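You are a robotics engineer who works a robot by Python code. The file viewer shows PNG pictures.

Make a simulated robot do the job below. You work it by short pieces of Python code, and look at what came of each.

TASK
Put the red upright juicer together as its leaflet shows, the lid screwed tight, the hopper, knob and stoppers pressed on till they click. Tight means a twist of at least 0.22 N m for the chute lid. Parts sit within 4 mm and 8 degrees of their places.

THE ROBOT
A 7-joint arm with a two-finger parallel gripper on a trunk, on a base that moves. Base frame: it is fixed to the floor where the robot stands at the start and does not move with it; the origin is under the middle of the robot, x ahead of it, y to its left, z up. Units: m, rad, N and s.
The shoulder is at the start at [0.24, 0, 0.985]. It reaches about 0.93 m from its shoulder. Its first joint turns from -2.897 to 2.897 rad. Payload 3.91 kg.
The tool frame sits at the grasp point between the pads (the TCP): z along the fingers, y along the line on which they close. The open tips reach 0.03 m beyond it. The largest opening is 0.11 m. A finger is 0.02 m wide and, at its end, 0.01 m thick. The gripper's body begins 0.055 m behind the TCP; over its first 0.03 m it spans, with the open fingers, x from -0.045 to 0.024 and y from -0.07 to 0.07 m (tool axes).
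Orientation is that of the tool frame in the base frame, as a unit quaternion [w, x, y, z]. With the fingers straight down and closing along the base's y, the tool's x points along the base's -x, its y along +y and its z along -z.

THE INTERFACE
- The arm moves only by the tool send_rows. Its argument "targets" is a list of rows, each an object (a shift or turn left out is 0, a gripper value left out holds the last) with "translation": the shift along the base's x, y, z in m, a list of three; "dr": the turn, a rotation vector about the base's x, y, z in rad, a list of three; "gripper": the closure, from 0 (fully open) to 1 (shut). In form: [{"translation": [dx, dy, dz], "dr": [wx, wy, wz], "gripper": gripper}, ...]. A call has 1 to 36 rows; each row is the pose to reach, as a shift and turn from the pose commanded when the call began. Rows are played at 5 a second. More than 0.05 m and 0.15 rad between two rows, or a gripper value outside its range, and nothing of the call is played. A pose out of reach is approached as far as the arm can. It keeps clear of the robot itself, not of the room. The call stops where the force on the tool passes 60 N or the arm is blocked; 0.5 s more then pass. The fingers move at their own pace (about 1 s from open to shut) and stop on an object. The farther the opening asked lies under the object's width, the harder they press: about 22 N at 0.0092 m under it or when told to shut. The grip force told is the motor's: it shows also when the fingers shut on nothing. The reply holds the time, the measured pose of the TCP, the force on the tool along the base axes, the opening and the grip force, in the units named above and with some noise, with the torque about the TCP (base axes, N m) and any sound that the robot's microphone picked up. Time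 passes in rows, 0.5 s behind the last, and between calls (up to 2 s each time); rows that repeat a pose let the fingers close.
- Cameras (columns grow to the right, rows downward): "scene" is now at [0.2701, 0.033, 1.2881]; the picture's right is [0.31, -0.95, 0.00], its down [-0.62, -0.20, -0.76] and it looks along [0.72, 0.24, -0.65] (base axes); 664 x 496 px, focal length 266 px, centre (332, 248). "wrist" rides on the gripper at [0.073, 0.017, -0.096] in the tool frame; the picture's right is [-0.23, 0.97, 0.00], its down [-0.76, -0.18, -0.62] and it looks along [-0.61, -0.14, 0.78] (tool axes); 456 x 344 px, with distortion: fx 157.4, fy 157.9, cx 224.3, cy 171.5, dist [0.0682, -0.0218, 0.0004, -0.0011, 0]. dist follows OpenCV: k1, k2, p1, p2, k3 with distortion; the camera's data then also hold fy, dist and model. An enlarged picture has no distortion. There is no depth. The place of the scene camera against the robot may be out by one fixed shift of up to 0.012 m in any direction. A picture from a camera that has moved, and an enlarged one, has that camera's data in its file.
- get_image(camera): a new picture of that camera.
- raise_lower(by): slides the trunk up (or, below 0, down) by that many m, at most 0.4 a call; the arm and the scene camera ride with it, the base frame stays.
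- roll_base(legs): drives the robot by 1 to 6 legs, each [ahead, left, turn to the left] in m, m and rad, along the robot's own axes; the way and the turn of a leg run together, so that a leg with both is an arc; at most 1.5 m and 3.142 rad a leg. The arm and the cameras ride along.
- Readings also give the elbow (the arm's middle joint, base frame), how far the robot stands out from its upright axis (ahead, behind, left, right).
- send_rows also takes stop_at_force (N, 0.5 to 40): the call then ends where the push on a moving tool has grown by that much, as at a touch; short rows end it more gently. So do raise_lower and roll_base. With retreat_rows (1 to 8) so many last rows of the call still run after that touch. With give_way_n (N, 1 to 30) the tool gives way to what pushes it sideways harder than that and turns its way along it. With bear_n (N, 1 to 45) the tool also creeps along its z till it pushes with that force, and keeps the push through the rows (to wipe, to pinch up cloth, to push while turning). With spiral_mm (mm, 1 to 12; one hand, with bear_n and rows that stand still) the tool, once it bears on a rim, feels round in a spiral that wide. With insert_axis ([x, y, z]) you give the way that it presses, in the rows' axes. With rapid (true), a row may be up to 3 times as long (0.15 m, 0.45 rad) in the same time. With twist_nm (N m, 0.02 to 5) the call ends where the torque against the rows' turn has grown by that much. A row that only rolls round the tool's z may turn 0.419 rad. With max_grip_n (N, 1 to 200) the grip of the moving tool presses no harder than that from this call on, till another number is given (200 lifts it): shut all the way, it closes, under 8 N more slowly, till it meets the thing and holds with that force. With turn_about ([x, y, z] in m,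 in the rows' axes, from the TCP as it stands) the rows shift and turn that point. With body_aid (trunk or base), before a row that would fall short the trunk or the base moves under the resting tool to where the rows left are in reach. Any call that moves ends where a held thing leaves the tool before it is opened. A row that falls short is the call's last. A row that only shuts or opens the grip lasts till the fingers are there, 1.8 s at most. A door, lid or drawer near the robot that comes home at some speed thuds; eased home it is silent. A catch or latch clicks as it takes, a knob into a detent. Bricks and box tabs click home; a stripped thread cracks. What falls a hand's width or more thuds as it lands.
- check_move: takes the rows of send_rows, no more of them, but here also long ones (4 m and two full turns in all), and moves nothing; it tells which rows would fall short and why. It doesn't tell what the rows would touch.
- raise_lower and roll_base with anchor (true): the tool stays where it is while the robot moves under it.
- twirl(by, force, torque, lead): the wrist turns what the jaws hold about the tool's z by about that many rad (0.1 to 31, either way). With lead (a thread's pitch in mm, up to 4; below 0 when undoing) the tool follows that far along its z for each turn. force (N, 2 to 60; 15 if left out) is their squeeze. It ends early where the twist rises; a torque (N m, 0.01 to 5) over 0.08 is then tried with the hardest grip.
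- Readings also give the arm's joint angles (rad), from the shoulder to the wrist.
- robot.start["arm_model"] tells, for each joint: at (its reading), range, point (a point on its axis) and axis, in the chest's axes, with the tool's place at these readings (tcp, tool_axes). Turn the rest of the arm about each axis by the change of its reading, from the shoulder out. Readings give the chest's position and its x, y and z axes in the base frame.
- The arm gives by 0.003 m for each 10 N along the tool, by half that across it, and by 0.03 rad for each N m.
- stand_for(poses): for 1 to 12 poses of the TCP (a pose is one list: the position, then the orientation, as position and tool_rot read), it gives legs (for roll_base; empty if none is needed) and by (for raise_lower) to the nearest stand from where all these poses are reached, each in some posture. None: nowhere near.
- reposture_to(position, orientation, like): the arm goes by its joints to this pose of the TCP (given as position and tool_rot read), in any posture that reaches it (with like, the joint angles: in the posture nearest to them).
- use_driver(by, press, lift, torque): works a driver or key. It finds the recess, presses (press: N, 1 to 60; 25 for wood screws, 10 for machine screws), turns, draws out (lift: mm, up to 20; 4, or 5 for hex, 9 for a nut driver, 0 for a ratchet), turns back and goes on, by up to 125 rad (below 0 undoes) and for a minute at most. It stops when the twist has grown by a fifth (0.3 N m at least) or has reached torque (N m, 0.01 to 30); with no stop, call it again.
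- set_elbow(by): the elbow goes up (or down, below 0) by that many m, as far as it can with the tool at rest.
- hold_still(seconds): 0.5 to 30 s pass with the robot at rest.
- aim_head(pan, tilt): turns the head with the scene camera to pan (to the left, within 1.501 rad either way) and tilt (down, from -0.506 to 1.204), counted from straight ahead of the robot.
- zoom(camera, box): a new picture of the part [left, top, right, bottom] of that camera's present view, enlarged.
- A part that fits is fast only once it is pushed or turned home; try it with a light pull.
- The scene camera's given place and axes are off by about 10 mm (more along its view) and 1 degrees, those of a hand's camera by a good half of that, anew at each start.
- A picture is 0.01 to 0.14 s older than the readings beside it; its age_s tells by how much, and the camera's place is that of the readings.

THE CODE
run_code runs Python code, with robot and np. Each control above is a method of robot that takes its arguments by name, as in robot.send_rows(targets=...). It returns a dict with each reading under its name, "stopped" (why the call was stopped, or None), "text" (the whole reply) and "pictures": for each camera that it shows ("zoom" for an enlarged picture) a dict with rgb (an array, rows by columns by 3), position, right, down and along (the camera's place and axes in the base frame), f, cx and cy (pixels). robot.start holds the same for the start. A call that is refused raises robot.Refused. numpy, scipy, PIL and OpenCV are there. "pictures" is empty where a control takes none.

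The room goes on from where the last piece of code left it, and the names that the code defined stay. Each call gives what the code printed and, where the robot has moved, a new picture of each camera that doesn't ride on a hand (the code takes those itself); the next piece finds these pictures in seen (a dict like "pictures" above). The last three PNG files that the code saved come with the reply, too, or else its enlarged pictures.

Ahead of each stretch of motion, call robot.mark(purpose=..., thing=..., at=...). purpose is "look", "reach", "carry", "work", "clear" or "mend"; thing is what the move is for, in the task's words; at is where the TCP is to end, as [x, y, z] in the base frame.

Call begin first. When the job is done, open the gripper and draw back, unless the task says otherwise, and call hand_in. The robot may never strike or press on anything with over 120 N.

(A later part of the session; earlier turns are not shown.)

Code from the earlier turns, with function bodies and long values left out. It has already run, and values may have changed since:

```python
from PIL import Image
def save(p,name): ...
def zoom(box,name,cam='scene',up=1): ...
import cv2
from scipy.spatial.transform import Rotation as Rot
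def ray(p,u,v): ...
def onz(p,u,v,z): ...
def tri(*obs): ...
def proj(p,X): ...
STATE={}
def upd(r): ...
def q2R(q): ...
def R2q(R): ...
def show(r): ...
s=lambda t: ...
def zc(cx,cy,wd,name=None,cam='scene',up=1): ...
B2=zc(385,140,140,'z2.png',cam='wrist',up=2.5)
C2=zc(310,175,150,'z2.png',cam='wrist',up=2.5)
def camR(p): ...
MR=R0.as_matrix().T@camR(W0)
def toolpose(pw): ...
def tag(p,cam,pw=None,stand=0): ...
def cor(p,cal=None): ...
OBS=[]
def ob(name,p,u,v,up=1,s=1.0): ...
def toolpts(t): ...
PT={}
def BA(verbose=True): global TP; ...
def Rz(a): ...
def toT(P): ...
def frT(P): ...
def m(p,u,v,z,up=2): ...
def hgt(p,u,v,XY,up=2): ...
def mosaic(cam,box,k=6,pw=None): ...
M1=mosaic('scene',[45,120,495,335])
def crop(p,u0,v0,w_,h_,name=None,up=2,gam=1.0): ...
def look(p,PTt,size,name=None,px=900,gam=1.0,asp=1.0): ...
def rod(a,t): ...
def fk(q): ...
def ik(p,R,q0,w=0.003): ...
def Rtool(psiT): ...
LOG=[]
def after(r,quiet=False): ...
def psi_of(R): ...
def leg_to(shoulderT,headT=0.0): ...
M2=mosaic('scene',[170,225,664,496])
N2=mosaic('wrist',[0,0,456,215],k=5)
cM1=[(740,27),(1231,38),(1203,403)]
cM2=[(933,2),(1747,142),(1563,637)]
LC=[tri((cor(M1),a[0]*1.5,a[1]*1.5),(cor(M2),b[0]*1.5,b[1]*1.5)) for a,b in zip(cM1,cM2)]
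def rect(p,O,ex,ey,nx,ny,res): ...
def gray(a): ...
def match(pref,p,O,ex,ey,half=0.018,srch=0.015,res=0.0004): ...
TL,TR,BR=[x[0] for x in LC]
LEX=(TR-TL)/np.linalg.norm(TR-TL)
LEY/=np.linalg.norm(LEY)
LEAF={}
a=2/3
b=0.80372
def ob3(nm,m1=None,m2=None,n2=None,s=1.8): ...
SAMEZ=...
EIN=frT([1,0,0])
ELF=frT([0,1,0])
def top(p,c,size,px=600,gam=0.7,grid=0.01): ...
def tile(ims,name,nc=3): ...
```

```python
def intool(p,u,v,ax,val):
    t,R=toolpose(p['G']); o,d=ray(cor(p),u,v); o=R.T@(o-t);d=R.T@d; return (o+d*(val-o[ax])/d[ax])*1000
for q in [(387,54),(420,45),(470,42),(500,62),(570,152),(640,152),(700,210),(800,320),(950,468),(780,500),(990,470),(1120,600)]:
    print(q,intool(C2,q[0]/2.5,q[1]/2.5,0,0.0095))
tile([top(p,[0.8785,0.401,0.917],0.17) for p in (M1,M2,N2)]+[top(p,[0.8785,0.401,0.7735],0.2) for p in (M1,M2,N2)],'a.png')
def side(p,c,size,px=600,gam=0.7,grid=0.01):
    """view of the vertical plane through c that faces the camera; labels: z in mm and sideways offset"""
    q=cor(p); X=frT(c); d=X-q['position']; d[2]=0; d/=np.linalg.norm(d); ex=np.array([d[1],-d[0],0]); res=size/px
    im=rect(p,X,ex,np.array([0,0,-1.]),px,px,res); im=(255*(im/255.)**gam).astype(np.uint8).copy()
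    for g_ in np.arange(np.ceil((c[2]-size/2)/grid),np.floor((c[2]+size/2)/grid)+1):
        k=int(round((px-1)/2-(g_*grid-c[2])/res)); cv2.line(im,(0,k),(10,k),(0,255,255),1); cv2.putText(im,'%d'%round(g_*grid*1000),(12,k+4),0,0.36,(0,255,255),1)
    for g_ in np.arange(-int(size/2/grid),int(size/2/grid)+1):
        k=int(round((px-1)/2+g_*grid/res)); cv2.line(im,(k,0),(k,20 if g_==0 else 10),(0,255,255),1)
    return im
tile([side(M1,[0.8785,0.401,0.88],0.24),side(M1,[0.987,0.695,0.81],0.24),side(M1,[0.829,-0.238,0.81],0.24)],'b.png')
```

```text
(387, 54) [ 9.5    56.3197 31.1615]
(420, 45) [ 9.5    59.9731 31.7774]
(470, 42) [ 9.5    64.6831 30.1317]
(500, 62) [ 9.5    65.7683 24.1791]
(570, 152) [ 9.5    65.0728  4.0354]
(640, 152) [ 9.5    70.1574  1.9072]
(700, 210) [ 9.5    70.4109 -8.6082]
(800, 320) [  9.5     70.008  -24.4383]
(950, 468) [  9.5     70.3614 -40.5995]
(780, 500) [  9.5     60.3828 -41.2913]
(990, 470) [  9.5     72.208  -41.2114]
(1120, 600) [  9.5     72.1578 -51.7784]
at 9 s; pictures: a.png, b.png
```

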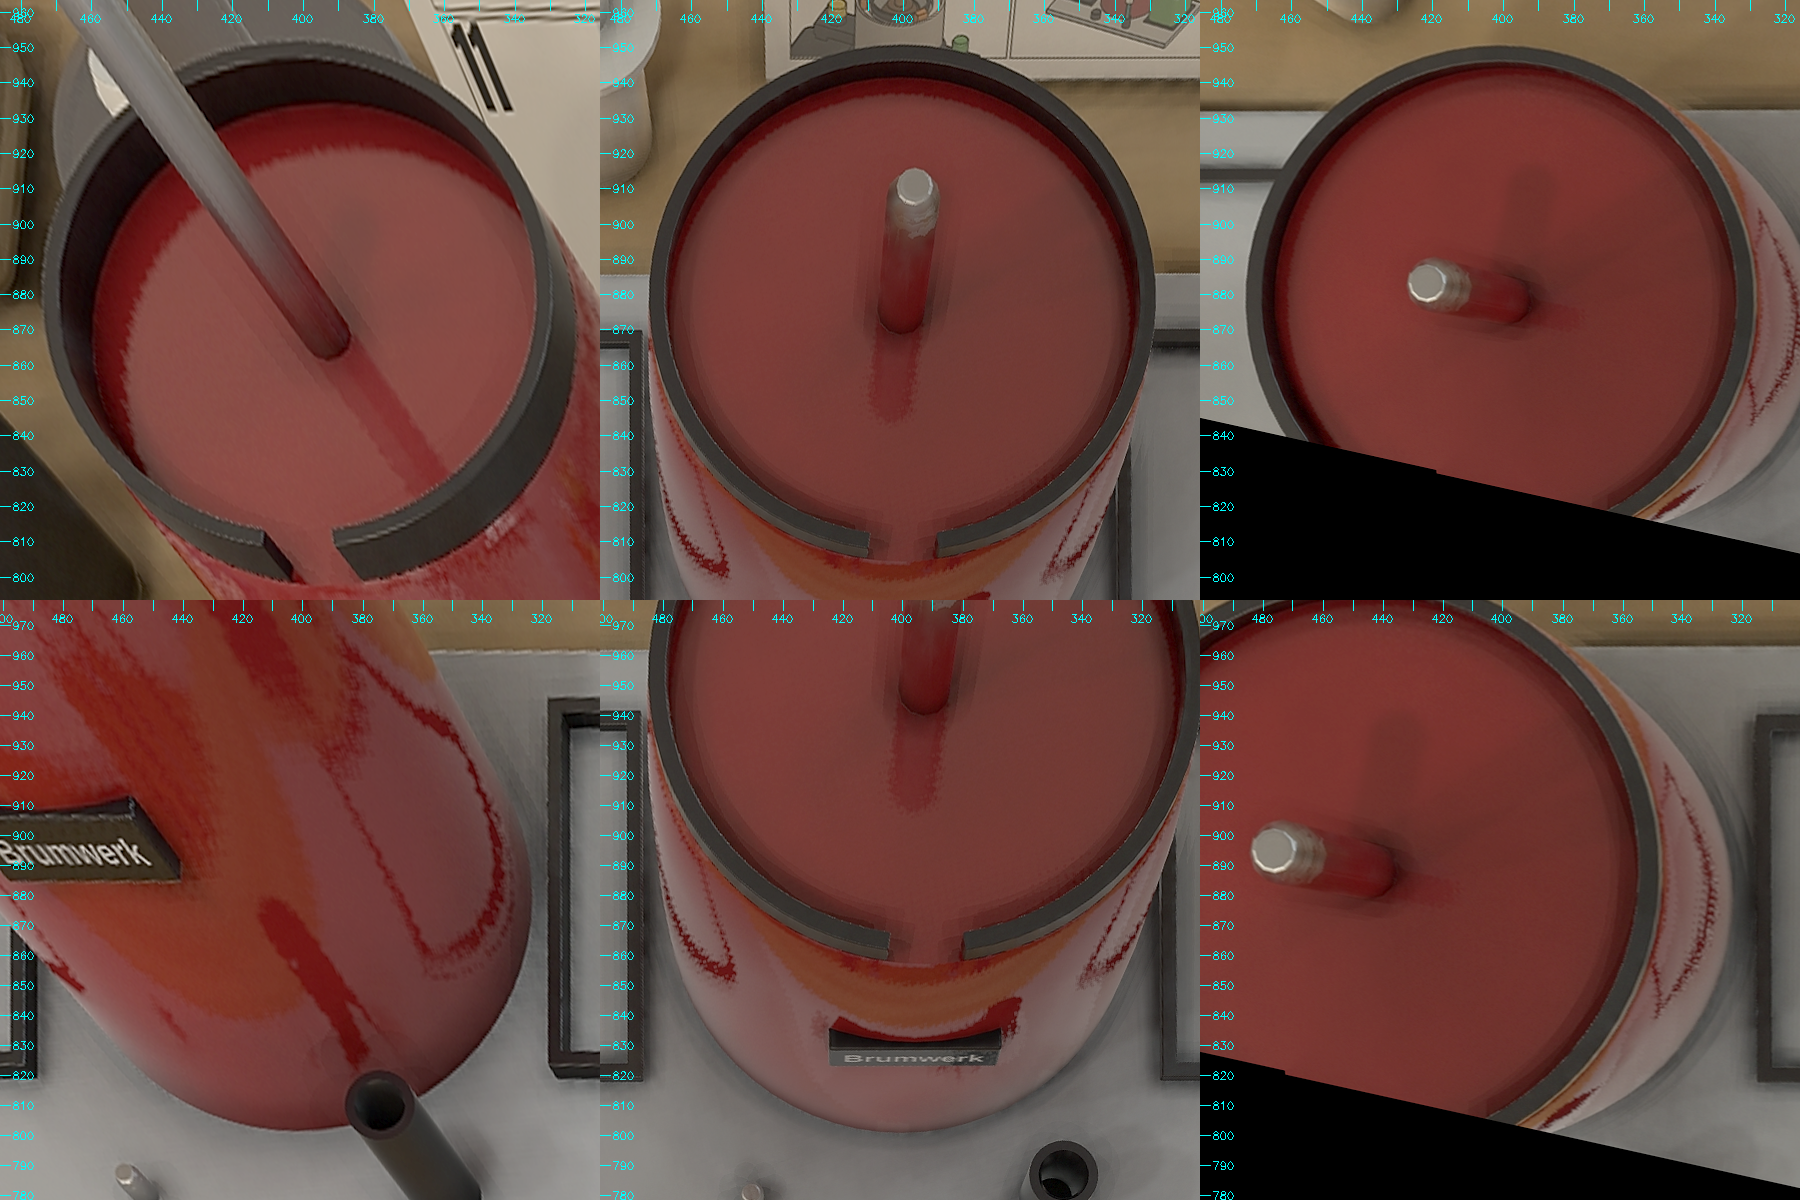

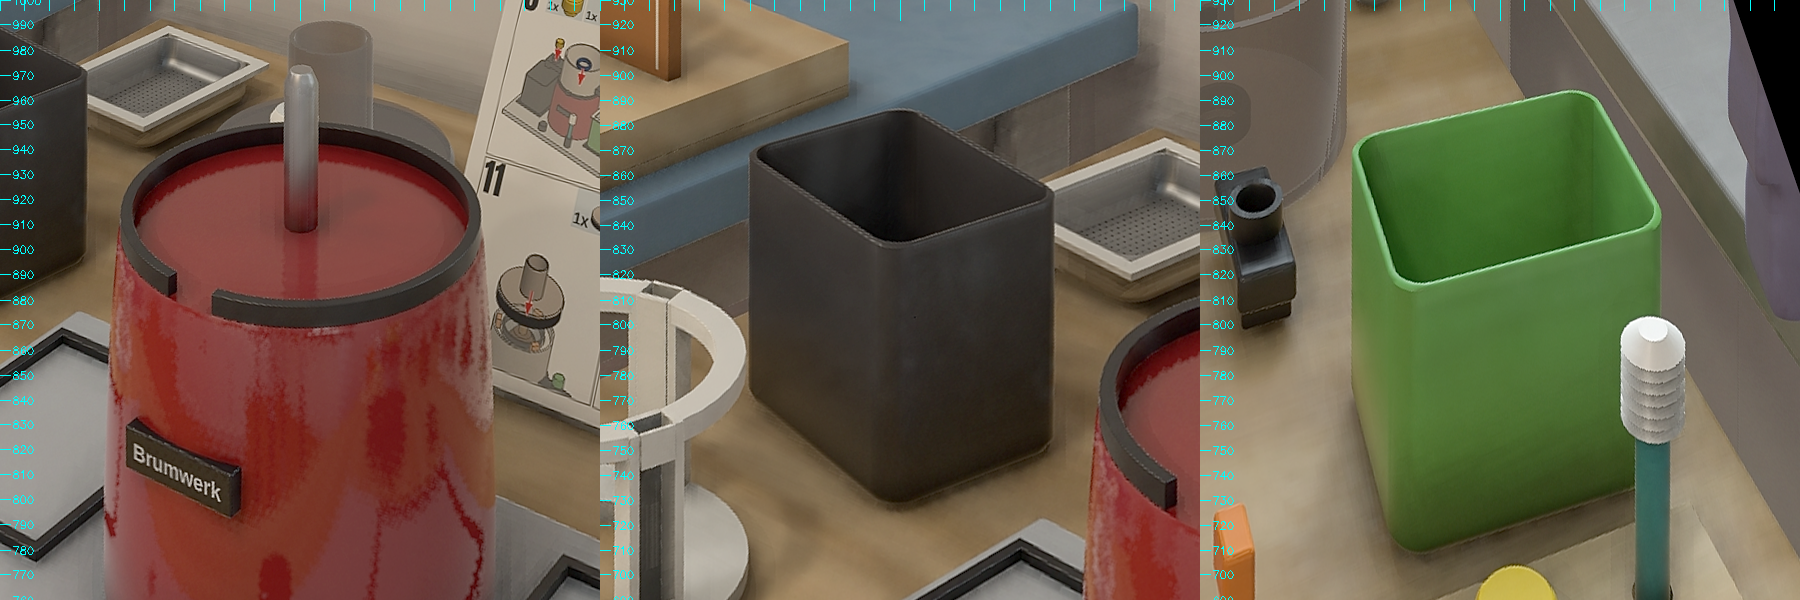

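```python
STATE['psi']=0.0026; STATE['g']=0.0
def gw(wd): return float(np.clip(1-wd/0.11,0,1))
def cur():
    p=0.5*(toT(STATE['p'])+toT(STATE['r']['position']))
    ps=psi_of(STATE['R'])[0]; ps+=2*np.pi*np.round((STATE['psi']-ps)/(2*np.pi)); STATE['psi']=ps
    return p,ps
def path(wps,v=0.042,acc=0.014,rad=0.05,vend=None,start=None):
    """wps: [in,left,z,psi]; gives a smooth list of 4-vectors, one a row"""
    K=0.30
    p,ps=cur() if start is None else (np.array(start[:3]),start[3])
    P=[np.r_[p,ps*K]]+[np.r_[np.array(w_[:3],float),w_[3]*K] for w_ in wps]
    D=[P[0]]
    for i in range(1,len(P)-1):
        a,b,c=P[i-1],P[i],P[i+1]; la,lc=np.linalg.norm(b-a),np.linalg.norm(c-b); rr=wps[i-1][4] if len(wps[i-1])>4 else rad
        s0=b-(b-a)*min(rr/max(la,1e-9),0.5 if i>1 else 0.7); s1=b+(c-b)*min(rr/max(lc,1e-9),0.5 if i<len(P)-2 else 0.7)
        D+=[(1-t)**2*s0+2*t*(1-t)*b+t*t*s1 for t in np.linspace(0,1,15)]
    D=np.array(D+[P[-1]]); ds=np.diff(D,axis=0); s=np.r_[0,np.cumsum(np.maximum(np.linalg.norm(ds[:,:3],axis=1),np.abs(ds[:,3]))+1e-9)]; L=s[-1]
    for n in range(1,400):
        k=np.arange(n); st=np.minimum(np.minimum((k+1)*acc,(n-k-0.5)*acc),v)
        if st.sum()>=L: break
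    ss=np.cumsum(st)/st.sum()*L
    out=np.stack([np.interp(ss,s,D[:,j]) for j in range(4)],1); out[:,3]/=K
    return out
def mkrows(X,grip=None,gfrac=(0.1,0.7),level=True,start=None):
    p,ps=cur() if start is None else (np.array(start[:3]),start[3])
    zt=STATE['R'][:,2]; tc=np.cross(zt,[0,0,-1.]) if level else np.zeros(3)
    if np.linalg.norm(tc)<0.0025: tc=np.zeros(3)
    rows=[];n=len(X)
    for i,x in enumerate(X):
        f=(i+1)/n; dp=x[3]-ps
        if np.any(tc) and abs(dp)<3.0: dr=(Rot.from_rotvec([0,0,dp])*Rot.from_rotvec(tc*min(1,2*f))).as_rotvec()
        elif np.any(tc): dr=(Rot.from_rotvec([0,0,dp])*Rot.from_rotvec(tc)).as_rotvec()
        else: dr=[0,0,dp]
        row={'translation':[float(a) for a in frT(x[:3]-p)],'dr':[float(a) for a in dr]}
        if grip is not None and f>=gfrac[0]: row['gripper']=float(grip)
        rows.append(row)
    return rows
def go(wps,grip=None,gfrac=(0.1,0.7),v=0.042,acc=0.014,rad=0.05,check=True,level=True,dry=False,**kw):
    X=path(wps,v,acc,rad); assert len(X)<=36,len(X)
    rows=mkrows(X,grip,gfrac,level)
    if check or dry:
        c=robot.check_move(targets=rows)['text']
        if dry or 'every row is in reach' not in c:
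            print(len(rows),'rows; CHECK:',c)
            if dry: return
            raise RuntimeError('not in reach')
    r=robot.send_rows(targets=rows,**kw); STATE['psi']=X[-1][3]
    if grip is not None: STATE['g']=grip
    return after(r)
def mark(purpose,thing,atT): robot.mark(purpose=purpose,thing=thing,at=[round(float(a),4) for a in frT(atT[:3])])
D=np.deg2rad
aB=D(-9.5); gB=np.array([0.987,0.695])+0.0404*np.array([np.cos(aB),np.sin(aB)])
mark('reach','black pulp bin',[*gB,0.845])
go([[gB[0],gB[1],1.04,aB-np.pi/2,0.12],[gB[0],gB[1],0.915,aB-np.pi/2]],grip=gw(0.036))
N3=mosaic('wrist',[60,0,400,215],k=4)
Image.fromarray(N3['rgb']).save('n.png')
```

```text
t 13.3 pos [0.8646, 0.882, 0.915] rot [0.001, 0.691, 0.723, -0.001] F [-0.7, -0.7, -0.3] T [-0.01, 0.02, -0.01] w 0.0361 ff 0.1 stop None
  q [0.264, 1.759, -1.698, 1.7, -1.4, 1.424, 0.007] base [0.2587, 0.4581, 0.209] trunk [-0.619, 0.063] elbow [0.8462, 0.5294, 1.1665]
  >> joints allow a turn about the tool's z of: [3.142, -2.967]
  T-frame reading [1.0276 0.6852 0.915 ] cam-derived [1.0274 0.6853 0.9142] psi,tilt (-1.7338, array([-0.0002, -0.0023]))
at 13 s; pictures: scene, n.png
```

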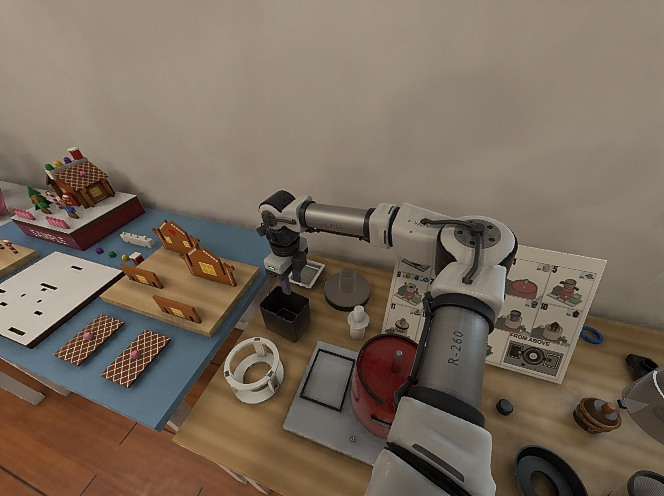

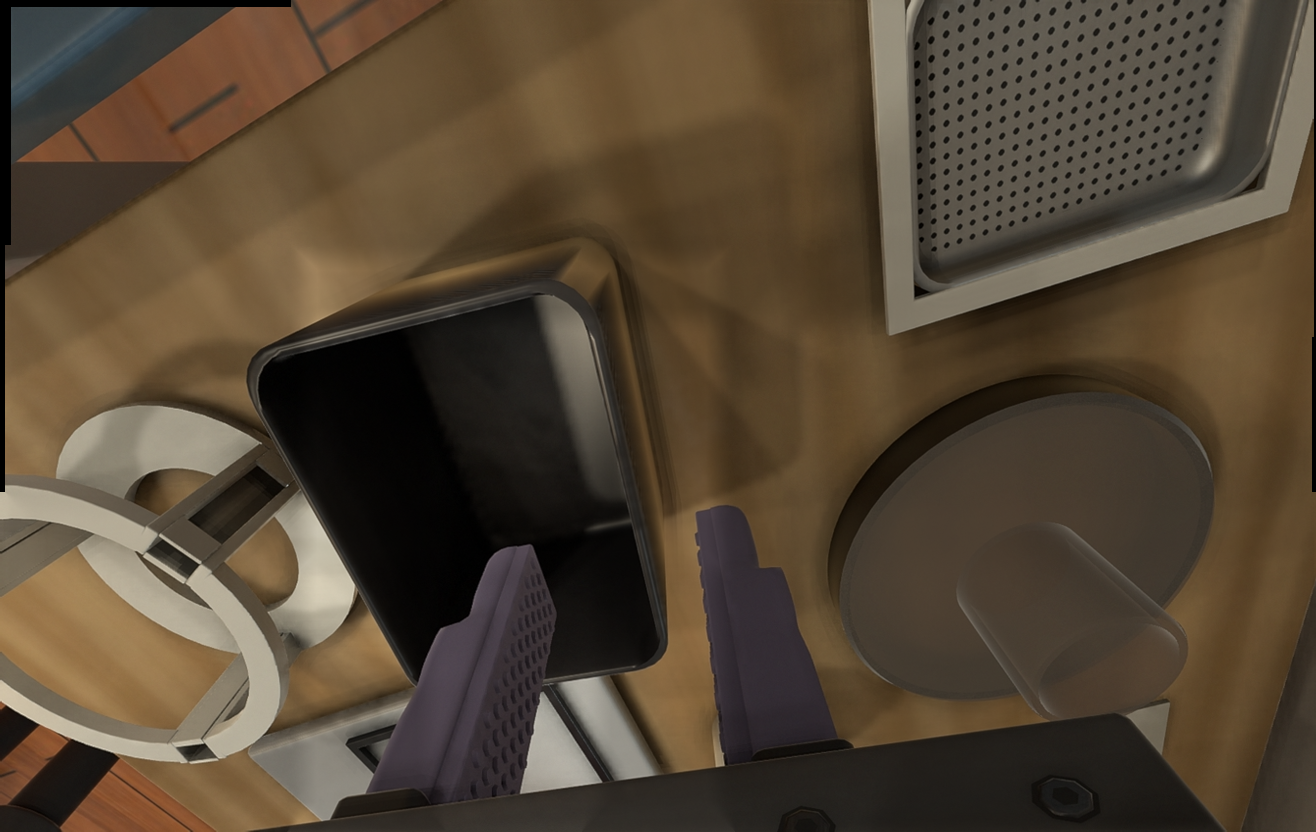

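```python
OBS[:]=[o for o in OBS if not ((o[0]=='trayFR' and (o[1] is N2 or o[1] is M1)) or (o[0]=='frameRBR' and o[1] is B2) or (o[0]=='trayBL' and o[1] is M1))]
def ob_top(nm,p,c,size,u,v,px=600,s=1.0):
    res=size/px; X=frT([c[0]-(v-px/2)*res,c[1]-(u-px/2)*res,c[2]]); ob(nm,p,*proj(cor(p),X)[0],1,s)
ob_top('trayFR',N2,[1.172,0.72,0.784],0.15,1660-1200,1139-600)
ob('trayFR',N3,890,334,1,1.5);ob('trayBR',N3,1288,212,1,1.5);ob('slotB',N3,171,557,1,2);ob('slotR',N3,193,751,1,2);ob('frameLBL',N3,346,741,1,1.5)
BA(False)
tile([top(p,[0.987,0.695,0.860],0.15,gam=0.5) for p in (M1,M2,N3)]+[top(p,[1.172,0.72,0.784],0.15) for p in (M2,N2,N3)],'a.png')
```

```text
cost 349.6531361427797 n 346
s [  0.3488 -17.9619   4.5361   3.7737  -8.0006  -1.345 ] sd [0.945  0.5451 0.4598 0.349  0.8872 0.8198]
w [  2.6436  -6.9214 -18.9111   4.8539   0.8341   0.7091] sd [1.0789 0.6284 0.5507 0.1387 0.6745 0.9484]
tp [ 23.449  -63.482   45.9308  25.2129   9.4759  55.7474  30.0785]
  big ('T:s4', 's', array([0.6457, 1.1105]), np.float64(2.1636140699769717))
  big ('slotB', 's', array([-0.1581,  2.5516]), np.float64(2.0258755530996675))
  big ('augtop', 'w', array([-1.5253,  2.1172]), np.float64(2.420739777867009))
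  big ('frameLBL', 'w', array([ 97.0816, -27.0134]), np.float64(119.51450558506512))
at 13 s; pictures: a.png
```

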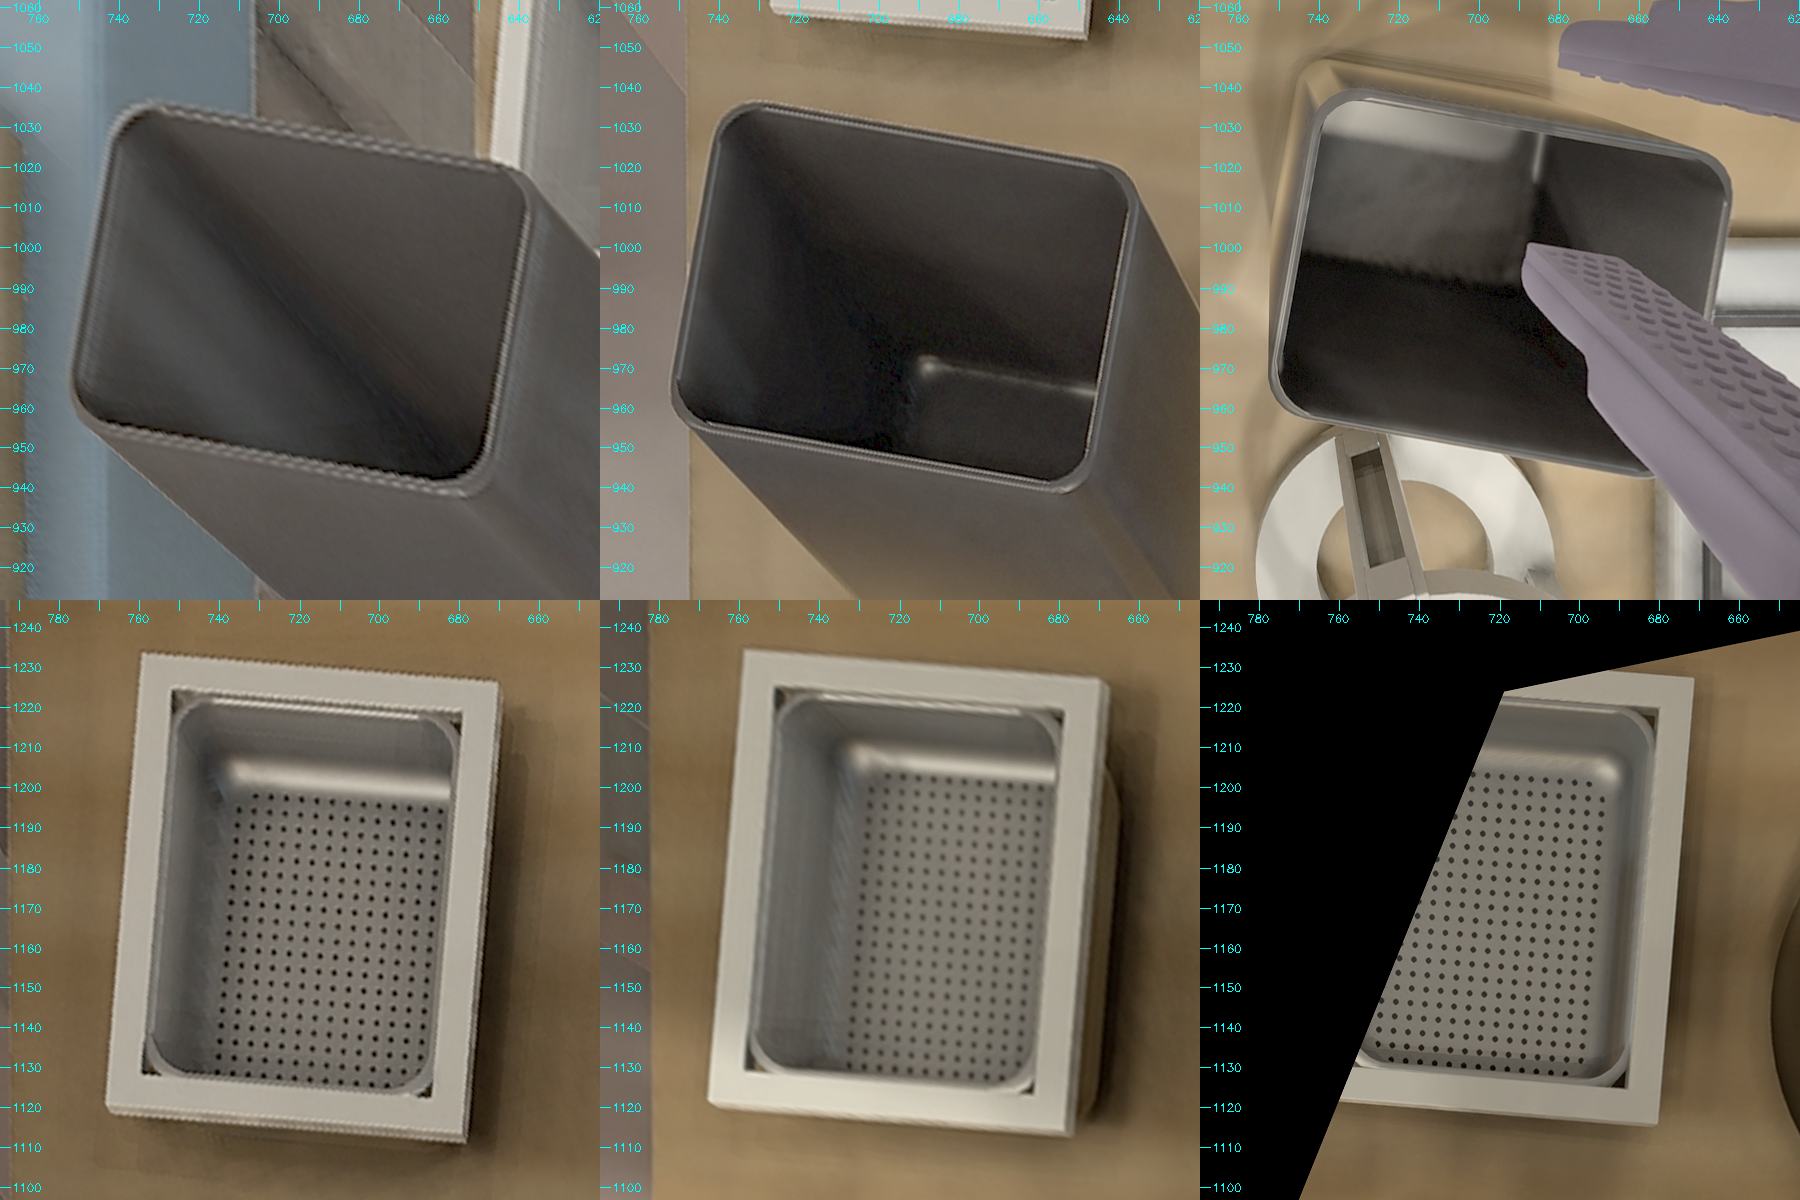

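```python
OBS[:]=[(('frameLFL',)+o[1:] if (o[0]=='frameLBL' and o[1] is N3) else o) for o in OBS]
c=[1.172,0.72,0.784]
for nm,uv in {'tiFR':[(432,1096),(1035,1092),(1627,1088)],'tiBR':[(461,713),(1063,709),(1658,709)]}.items():
    for k,(p,q) in enumerate(zip((M2,N2,N3),uv)): ob_top(nm,p,c,0.15,q[0]-600*k,q[1]-600)
SAMEZ[4]+=['tiFR','tiBR']
BA(False)
tile([top(p,[0.987,0.695,0.860],0.15,gam=0.5) for p in (M1,M2,N3)]+[top(p,[1.172,0.72,0.784],0.15) for p in (M2,N2,N3)],'a.png')
for r_,pw in LOG:
    Rr=q2R(r_['tool_rot']).as_matrix(); Rc=camR(pw)@MR.T
    qf=fk(r_['joint angles']); Cx=np.array(r_['chest axes']).T
    print(Rc.T@(np.array(pw['position'])-r_['position'])*1000, Rc.T@(np.array(pw['position'])-(Cx@qf[0]+r_['chest position']))*1000, Rot.from_matrix(Rc.T@Rr).as_rotvec()*1000)
```

```text
cost 60.01544515191571 n 360
s [  0.699  -17.4632   4.228    3.7393  -7.7738  -0.7543] sd [0.8324 0.49   0.4034 0.3396 0.8642 0.7919]
w [  1.8271  -7.2394 -19.093    4.9448   0.7975   1.1622] sd [0.8986 0.5956 0.5201 0.1332 0.6692 0.924 ]
tp [ 23.1528 -63.1422  45.9386  25.2213   9.4268  55.5859  30.0482]
  big ('T:s4', 's', array([0.6766, 1.1575]), np.float64(2.258259544078768))
  big ('augtop', 'w', array([-1.4999,  2.0636]), np.float64(2.3657993918484608))
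[ 72.2247  15.8054 -95.5215] [ 72.5178  16.9651 -95.5251] [-0.1344 -1.1172 -3.1321]
[ 73.2425  17.611  -96.8176] [ 73.8905  17.41   -97.4042] [ 2.8436 -0.7109 -0.3628]
[ 72.9199  16.4734 -96.3662] [ 72.6716  16.3989 -97.0724] [ 0.2296 -0.5141 -0.9284]
at 13 s; pictures: a.png
```

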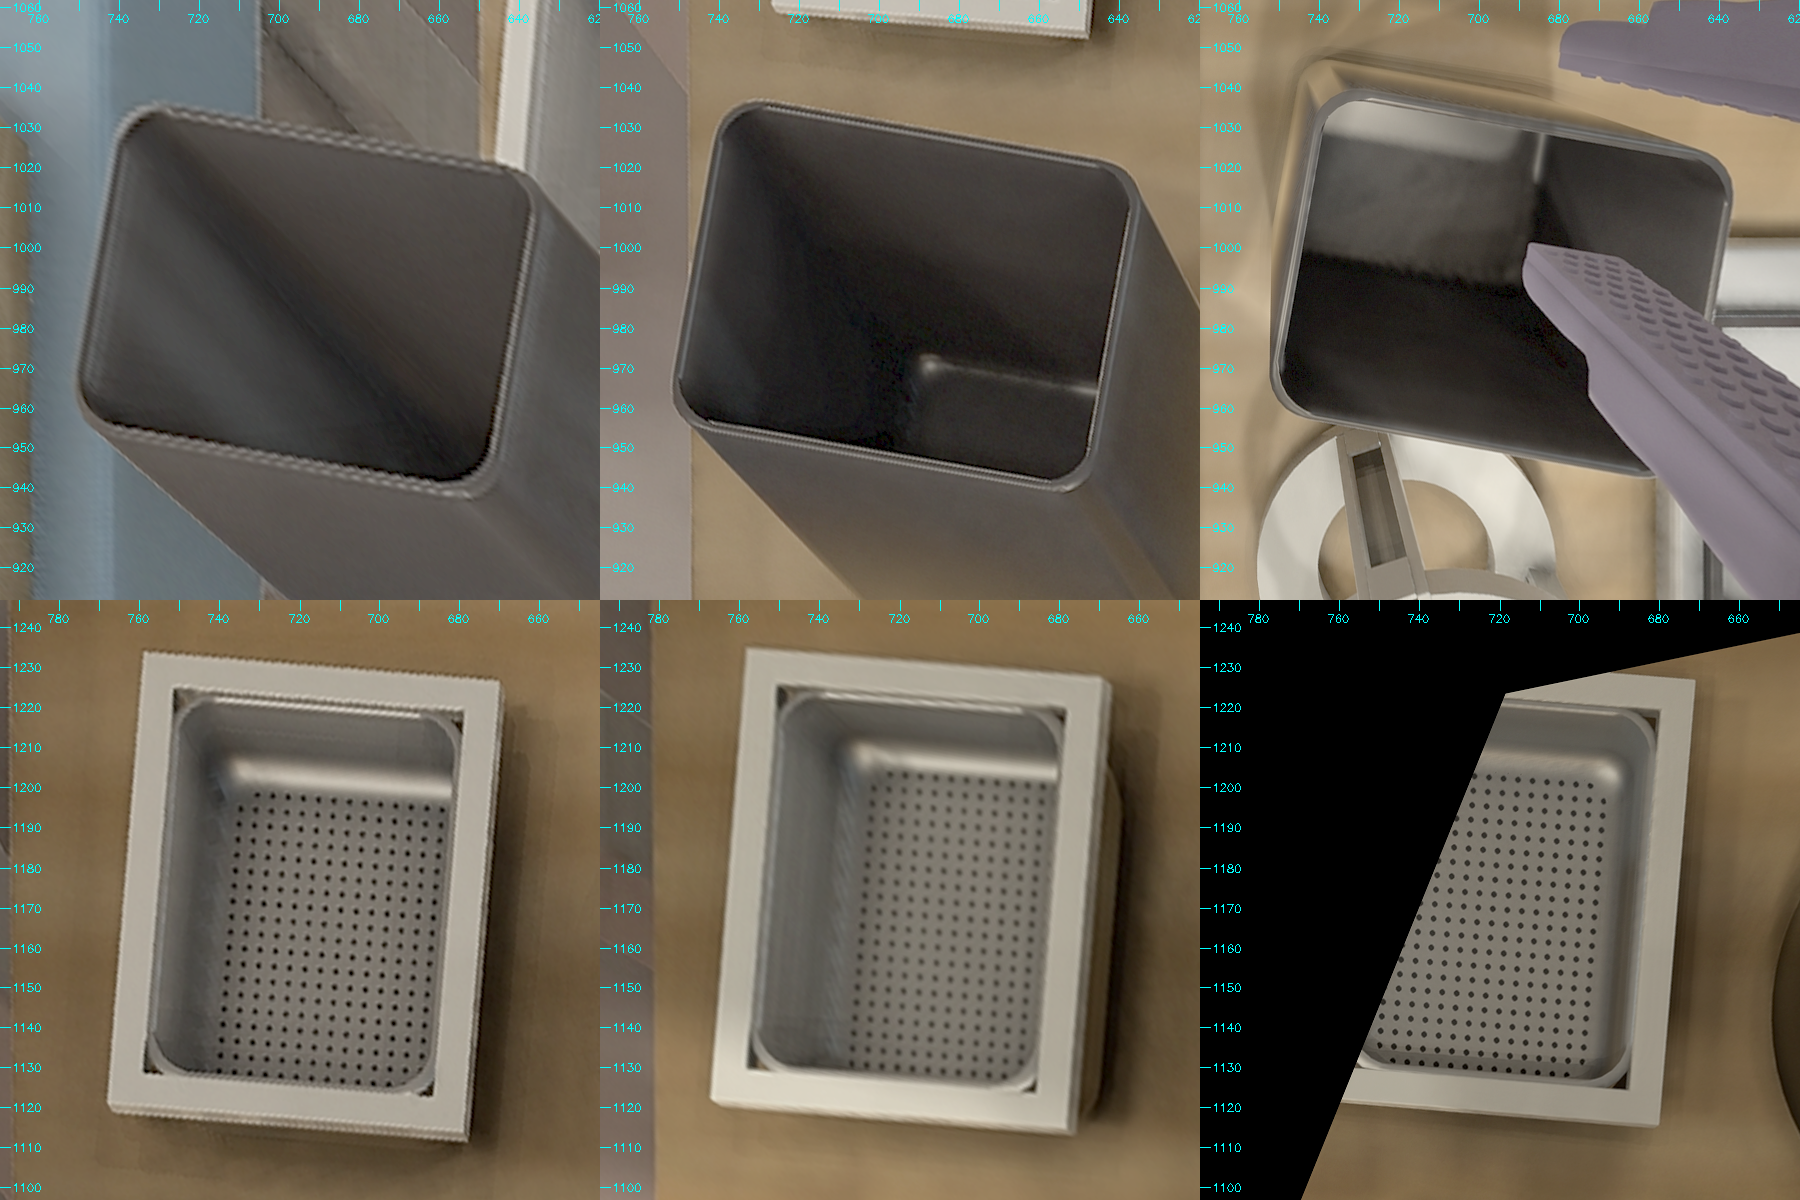

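```python
def grip(g,**kw):
    r=robot.send_rows(targets=[{'translation':[0,0,0],'gripper':float(g)}],**kw); STATE['g']=g; return after(r)
go([[1.0294,0.6883,0.845,aB-np.pi/2]],v=0.025,acc=0.01)
grip(1.0)
```

```text
t 14.7 pos [0.8638, 0.8881, 0.8458] rot [0.002, 0.693, 0.72, -0.001] F [0.5, 0.3, 0.9] T [-0.01, -0.03, 0.0] w 0.0361 ff 0.2 stop None
  q [0.229, 1.67, -1.796, 1.672, -1.492, 1.34, 0.026] base [0.2587, 0.4581, 0.209] trunk [-0.619, 0.063] elbow [0.8508, 0.5352, 1.131]
  >> joints allow a turn about the tool's z of: [2.967, -2.967]
  T-frame reading [1.0281 0.6913 0.8458] cam-derived [1.0289 0.6916 0.8456] psi,tilt (-1.7409, array([-0.0013, -0.001 ]))
t 15.7 pos [0.8637, 0.888, 0.8458] rot [0.001, 0.693, 0.72, 0.0] F [-0.3, 0.3, 0.8] T [-0.05, 0.01, -0.01] w 0.0026 ff 22.0 stop None
  q [0.229, 1.67, -1.796, 1.672, -1.492, 1.34, 0.026] base [0.2587, 0.4581, 0.209] trunk [-0.619, 0.063] elbow [0.8508, 0.5352, 1.131]
  >> mean force: [0.0, -0.16, -0.17]
  >> joints allow a turn about the tool's z of: [2.967, -2.967]
  T-frame reading [1.028  0.6912 0.8458] cam-derived [1.0288 0.6915 0.8456] psi,tilt (-1.741, array([-0.0011, -0.0008]))
at 16 s; pictures: scene
```

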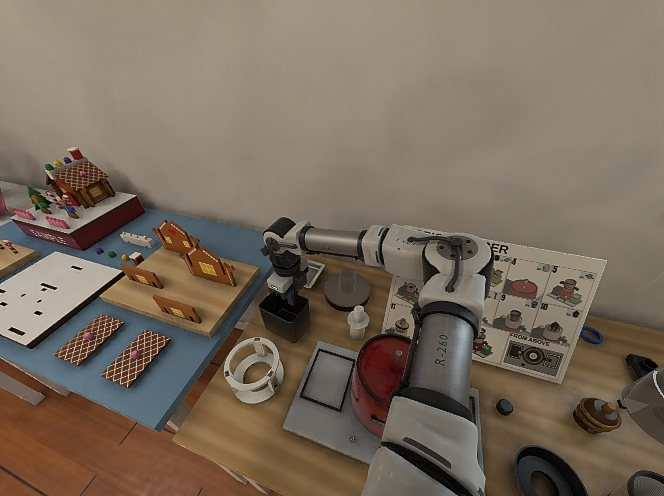

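```python
STATE['cmd']=np.array([1.0287,0.6914,0.8454,-1.7394])
def meas():
    p=0.5*(toT(STATE['p'])+toT(STATE['r']['position']))
    ps=psi_of(STATE['R'])[0]; ps+=2*np.pi*np.round((STATE['psi']-ps)/(2*np.pi))
    return p,ps
def cur():
    if STATE.get('cmd') is not None: return STATE['cmd'][:3].copy(),STATE['cmd'][3]
    return meas()
def go(wps,grip=None,gfrac=(0.1,0.7),v=0.042,acc=0.014,rad=0.05,check=True,level=None,dry=False,hold=0,**kw):
    X=path(wps,v,acc,rad); assert len(X)+hold<=36,len(X)
    if level is None: level=STATE.get('cmd') is None
    rows=mkrows(X,grip,gfrac,level); rows+=[rows[-1]]*hold
    if check or dry:
        c=robot.check_move(targets=rows)['text']
        if dry or 'every row is in reach' not in c:
            print(len(rows),'rows; CHECK:',c)
            if dry: return
            raise RuntimeError('not in reach')
    r=robot.send_rows(targets=rows,**kw); STATE['psi']=X[-1][3]
    STATE['cmd']=X[-1].copy() if (r['stopped'] is None and not any(k in kw for k in('bear_n','give_way_n'))) else None
    if grip is not None: STATE['g']=grip
    after(r); print('  cmd',STATE['cmd']); return r
def snapw(name='n.png',box=[60,0,400,215],k=4,sc=1.0):
    N=mosaic('wrist',box,k=k)
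    if name: Image.fromarray(N['rgb']).resize((int(N['rgb'].shape[1]*sc),int(N['rgb'].shape[0]*sc)),Image.LANCZOS).save(name)
    return N
def snaps(c,size,k=6):
    S=robot.get_image(camera='scene')['pictures']['scene']; tag(S,'s'); q=cor(S); X=frT(c); u,v=proj(q,X)[0]; h=size/2*S['f']/((X-q['position'])@q['along'])*1.15
    return mosaic('scene',[max(u-h,0),max(v-h,0),min(u+h,664),min(v+h,496)],k=k)
mark('carry','black pulp bin',[0.8755,0.5762,0.86])
go([[1.0287,0.6914,1.015,-1.7394,0.07],[0.8758,0.5762,1.015,0.0,0.05],[0.8758,0.5762,0.874,0.0]])
N4=snapw(); M4=snaps([0.8785,0.536,0.82],0.2)
Image.fromarray(M4['rgb']).save('m.png')
```

```text
t 20.4 pos [0.7379, 0.7441, 0.8737] rot [0.0, -0.102, 0.995, 0.0] F [0.5, -1.1, 0.0] T [0.03, 0.02, 0.0] w 0.0026 ff 22.0 stop None
  q [0.628, 1.566, -1.653, 2.356, -1.632, 1.517, -1.405] base [0.2587, 0.4581, 0.209] trunk [-0.619, 0.063] elbow [0.8359, 0.3937, 1.1002]
  >> joints allow a turn about the tool's z of: [4.363, -1.571]
  T-frame reading [0.8753 0.5763 0.8737] cam-derived [0.8747 0.5765 0.8737] psi,tilt (-0.0029, array([-0.0018,  0.0013]))
  cmd [0.8758 0.5762 0.874  0.    ]
at 20 s; pictures: scene, n.png, m.png
```

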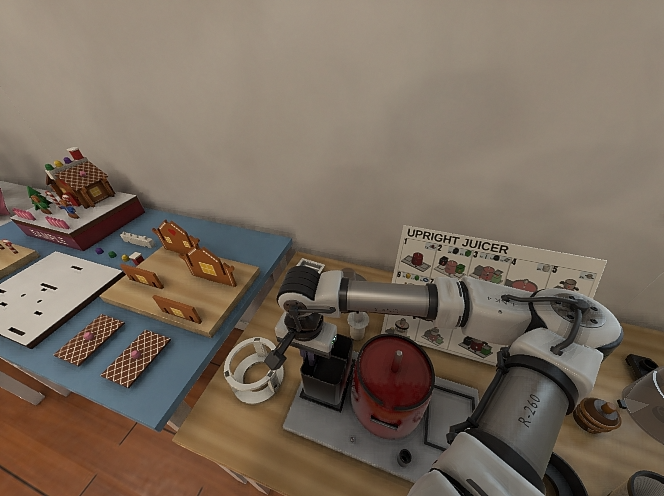

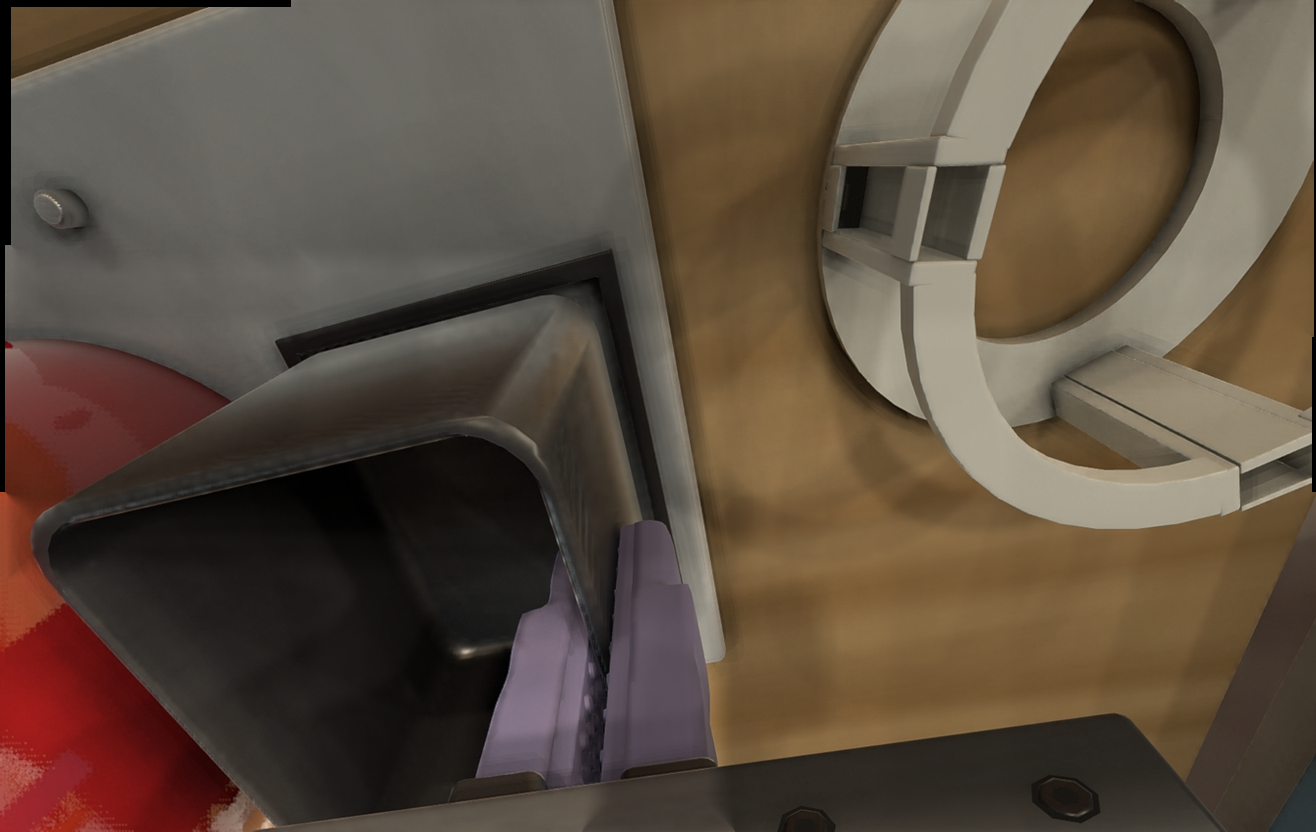

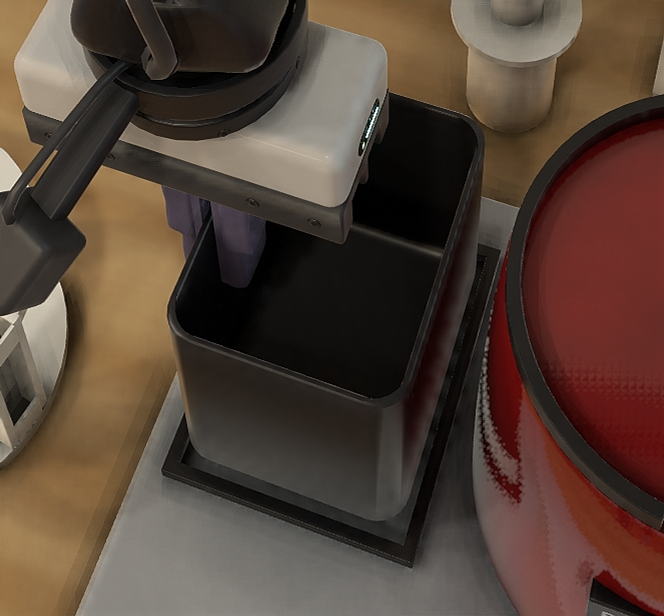

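```python
ob('frameLFL',N4,612,250,1,1.5);ob('frameLFR',N4,276,342,1,1.5);ob('peg',N4,49,207,1,1.5);ob('slotR',N4,960,212,1,2)
ob('T:s4',M4,315,223,1,1);ob('T:s3',M4,254,202,1,1);ob('T:s2',M4,111,156,1,1.5);ob('T:s1',M4,49,136,1,1.5)
BA(False)
def rrect(c,a,b,rr,yaw=0):
    P=[]
    for sx,sy,t0 in((1,1,0),(-1,1,90),(-1,-1,180),(1,-1,270)):
        for t in D(t0+np.linspace(0,90,8)): P.append([sx*(a/2-rr)+rr*np.cos(t),sy*(b/2-rr)+rr*np.sin(t),0])
    return np.array(P)@Rz(yaw).T+np.array(c)
def circ(c,rr,n=72):
    t=np.linspace(0,2*np.pi,n,endpoint=False); return np.array(c)+np.stack([rr*np.cos(t),rr*np.sin(t),0*t],1)
def draw(im,c,size,P,col=(0,255,0)):
    px=im.shape[0];res=size/px; uv=np.stack([(px-1)/2-(P[:,1]-c[1])/res,(px-1)/2-(P[:,0]-c[0])/res],1)
    cv2.polylines(im,[np.round(uv*16).astype(np.int32)],True,col,1,cv2.LINE_AA,4); return im
zr=0.8585+0.028; c1=[0.8785,0.5358,zr]; c2=[0.8785,0.5358,0.778]; c3=[0.8785,0.5358,0.7875]
tile([draw(top(p,c1,0.15,gam=0.5),c1,0.15,rrect(c1,0.107,0.083,0.012)) for p in (N4,M4)]+[draw(top(N4,c3,0.15,gam=0.5),c3,0.15,rrect(c3,0.107,0.083,0.012))]+[draw(top(p,c2,0.15,gam=0.5),c2,0.15,rrect(c2,0.1215,0.0975,0.0001)) for p in (N4,M4)]+[draw(top(M4,c3,0.15,gam=0.5),c3,0.15,rrect(c3,0.107,0.083,0.012))],'a.png')
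```

```text
cost 75.18409108209808 n 376
s [  0.3794 -17.7324   4.5407   3.6387  -8.0765  -0.9504] sd [0.7113 0.4937 0.3657 0.336  0.8464 0.7848]
w [  2.2023  -6.8762 -18.9713   4.9247   0.8545   1.1234] sd [0.7036 0.5816 0.5103 0.1215 0.656  0.9058]
tp [ 23.087  -63.1495  45.9945  25.2472   9.4234  55.5651  30.0306]
  big ('peg', 'w', array([ 7.0332, -0.0736]), np.float64(2.204278402984435))
  big ('T:s4', 's', array([0.7964, 1.3112]), np.float64(2.5828379223401066))
  big ('frameRFR', 's', array([-1.3203,  1.4402]), np.float64(2.004745522308645))
  big ('augtop', 'w', array([-1.5803,  1.9864]), np.float64(2.354844574998086))
  big ('slotR', 'w', array([-1.2951,  0.1839]), np.float64(2.172845814623986))
  big ('T:s4', 's', array([-1.1719, -0.4579]), np.float64(2.402521271890678))
  big ('T:s3', 's', array([-1.2983, -0.1549]), np.float64(2.488393003726579))
  big ('T:s2', 's', array([-1.6831, -0.5732]), np.float64(2.697752663246205))
at 20 s; pictures: a.png
```

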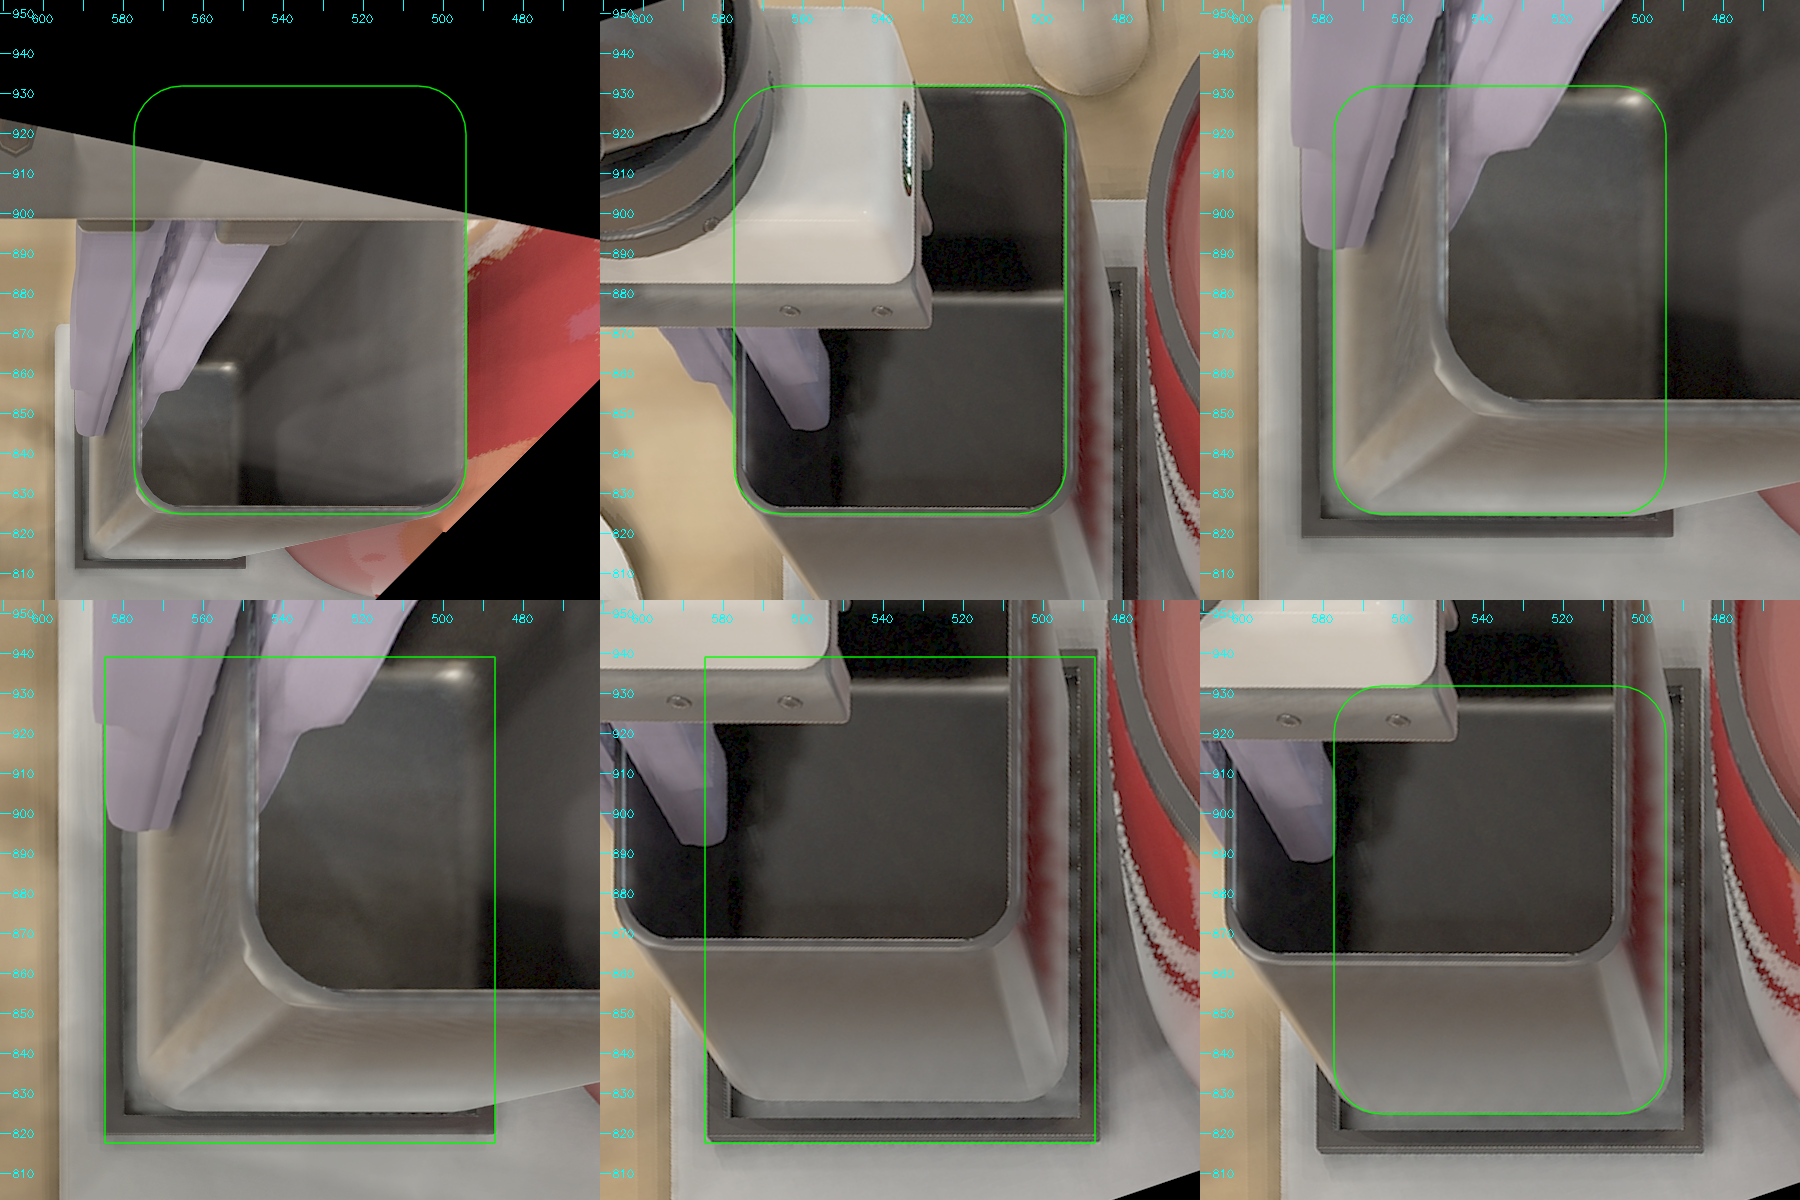

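```python
go([[0.8778,0.5762,0.869,0.002,0.003],[0.8778,0.5762,0.855,0.002]],v=0.003,acc=0.003,stop_at_force=3)
```

```text
t 22.3 pos [0.7401, 0.7447, 0.8602] rot [0.001, -0.102, 0.995, 0.0] F [-0.2, -0.2, 0.4] T [-0.03, -0.1, -0.04] w 0.0026 ff 21.9 stop stopped in row 7: the force on the tool changed by as much as was asked; the commanded pose now lies on the row's line, as far along as the tool got
  q [0.621, 1.552, -1.689, 2.344, -1.669, 1.499, -1.41] base [0.2587, 0.4581, 0.209] trunk [-0.62, 0.062] elbow [0.834, 0.399, 1.0921]
  >> joints allow a turn about the tool's z of: [4.538, -1.571]
  >> stopped in row 7: the force on the tool changed by as much as was asked; the commanded pose now lies on the row's line, as far along as the tool got
  T-frame reading [0.8775 0.5764 0.8602] cam-derived [0.8775 0.5772 0.8589] psi,tilt (-0.0036, array([0.0021, 0.0021]))
  cmd None
at 22 s; pictures: scene
```

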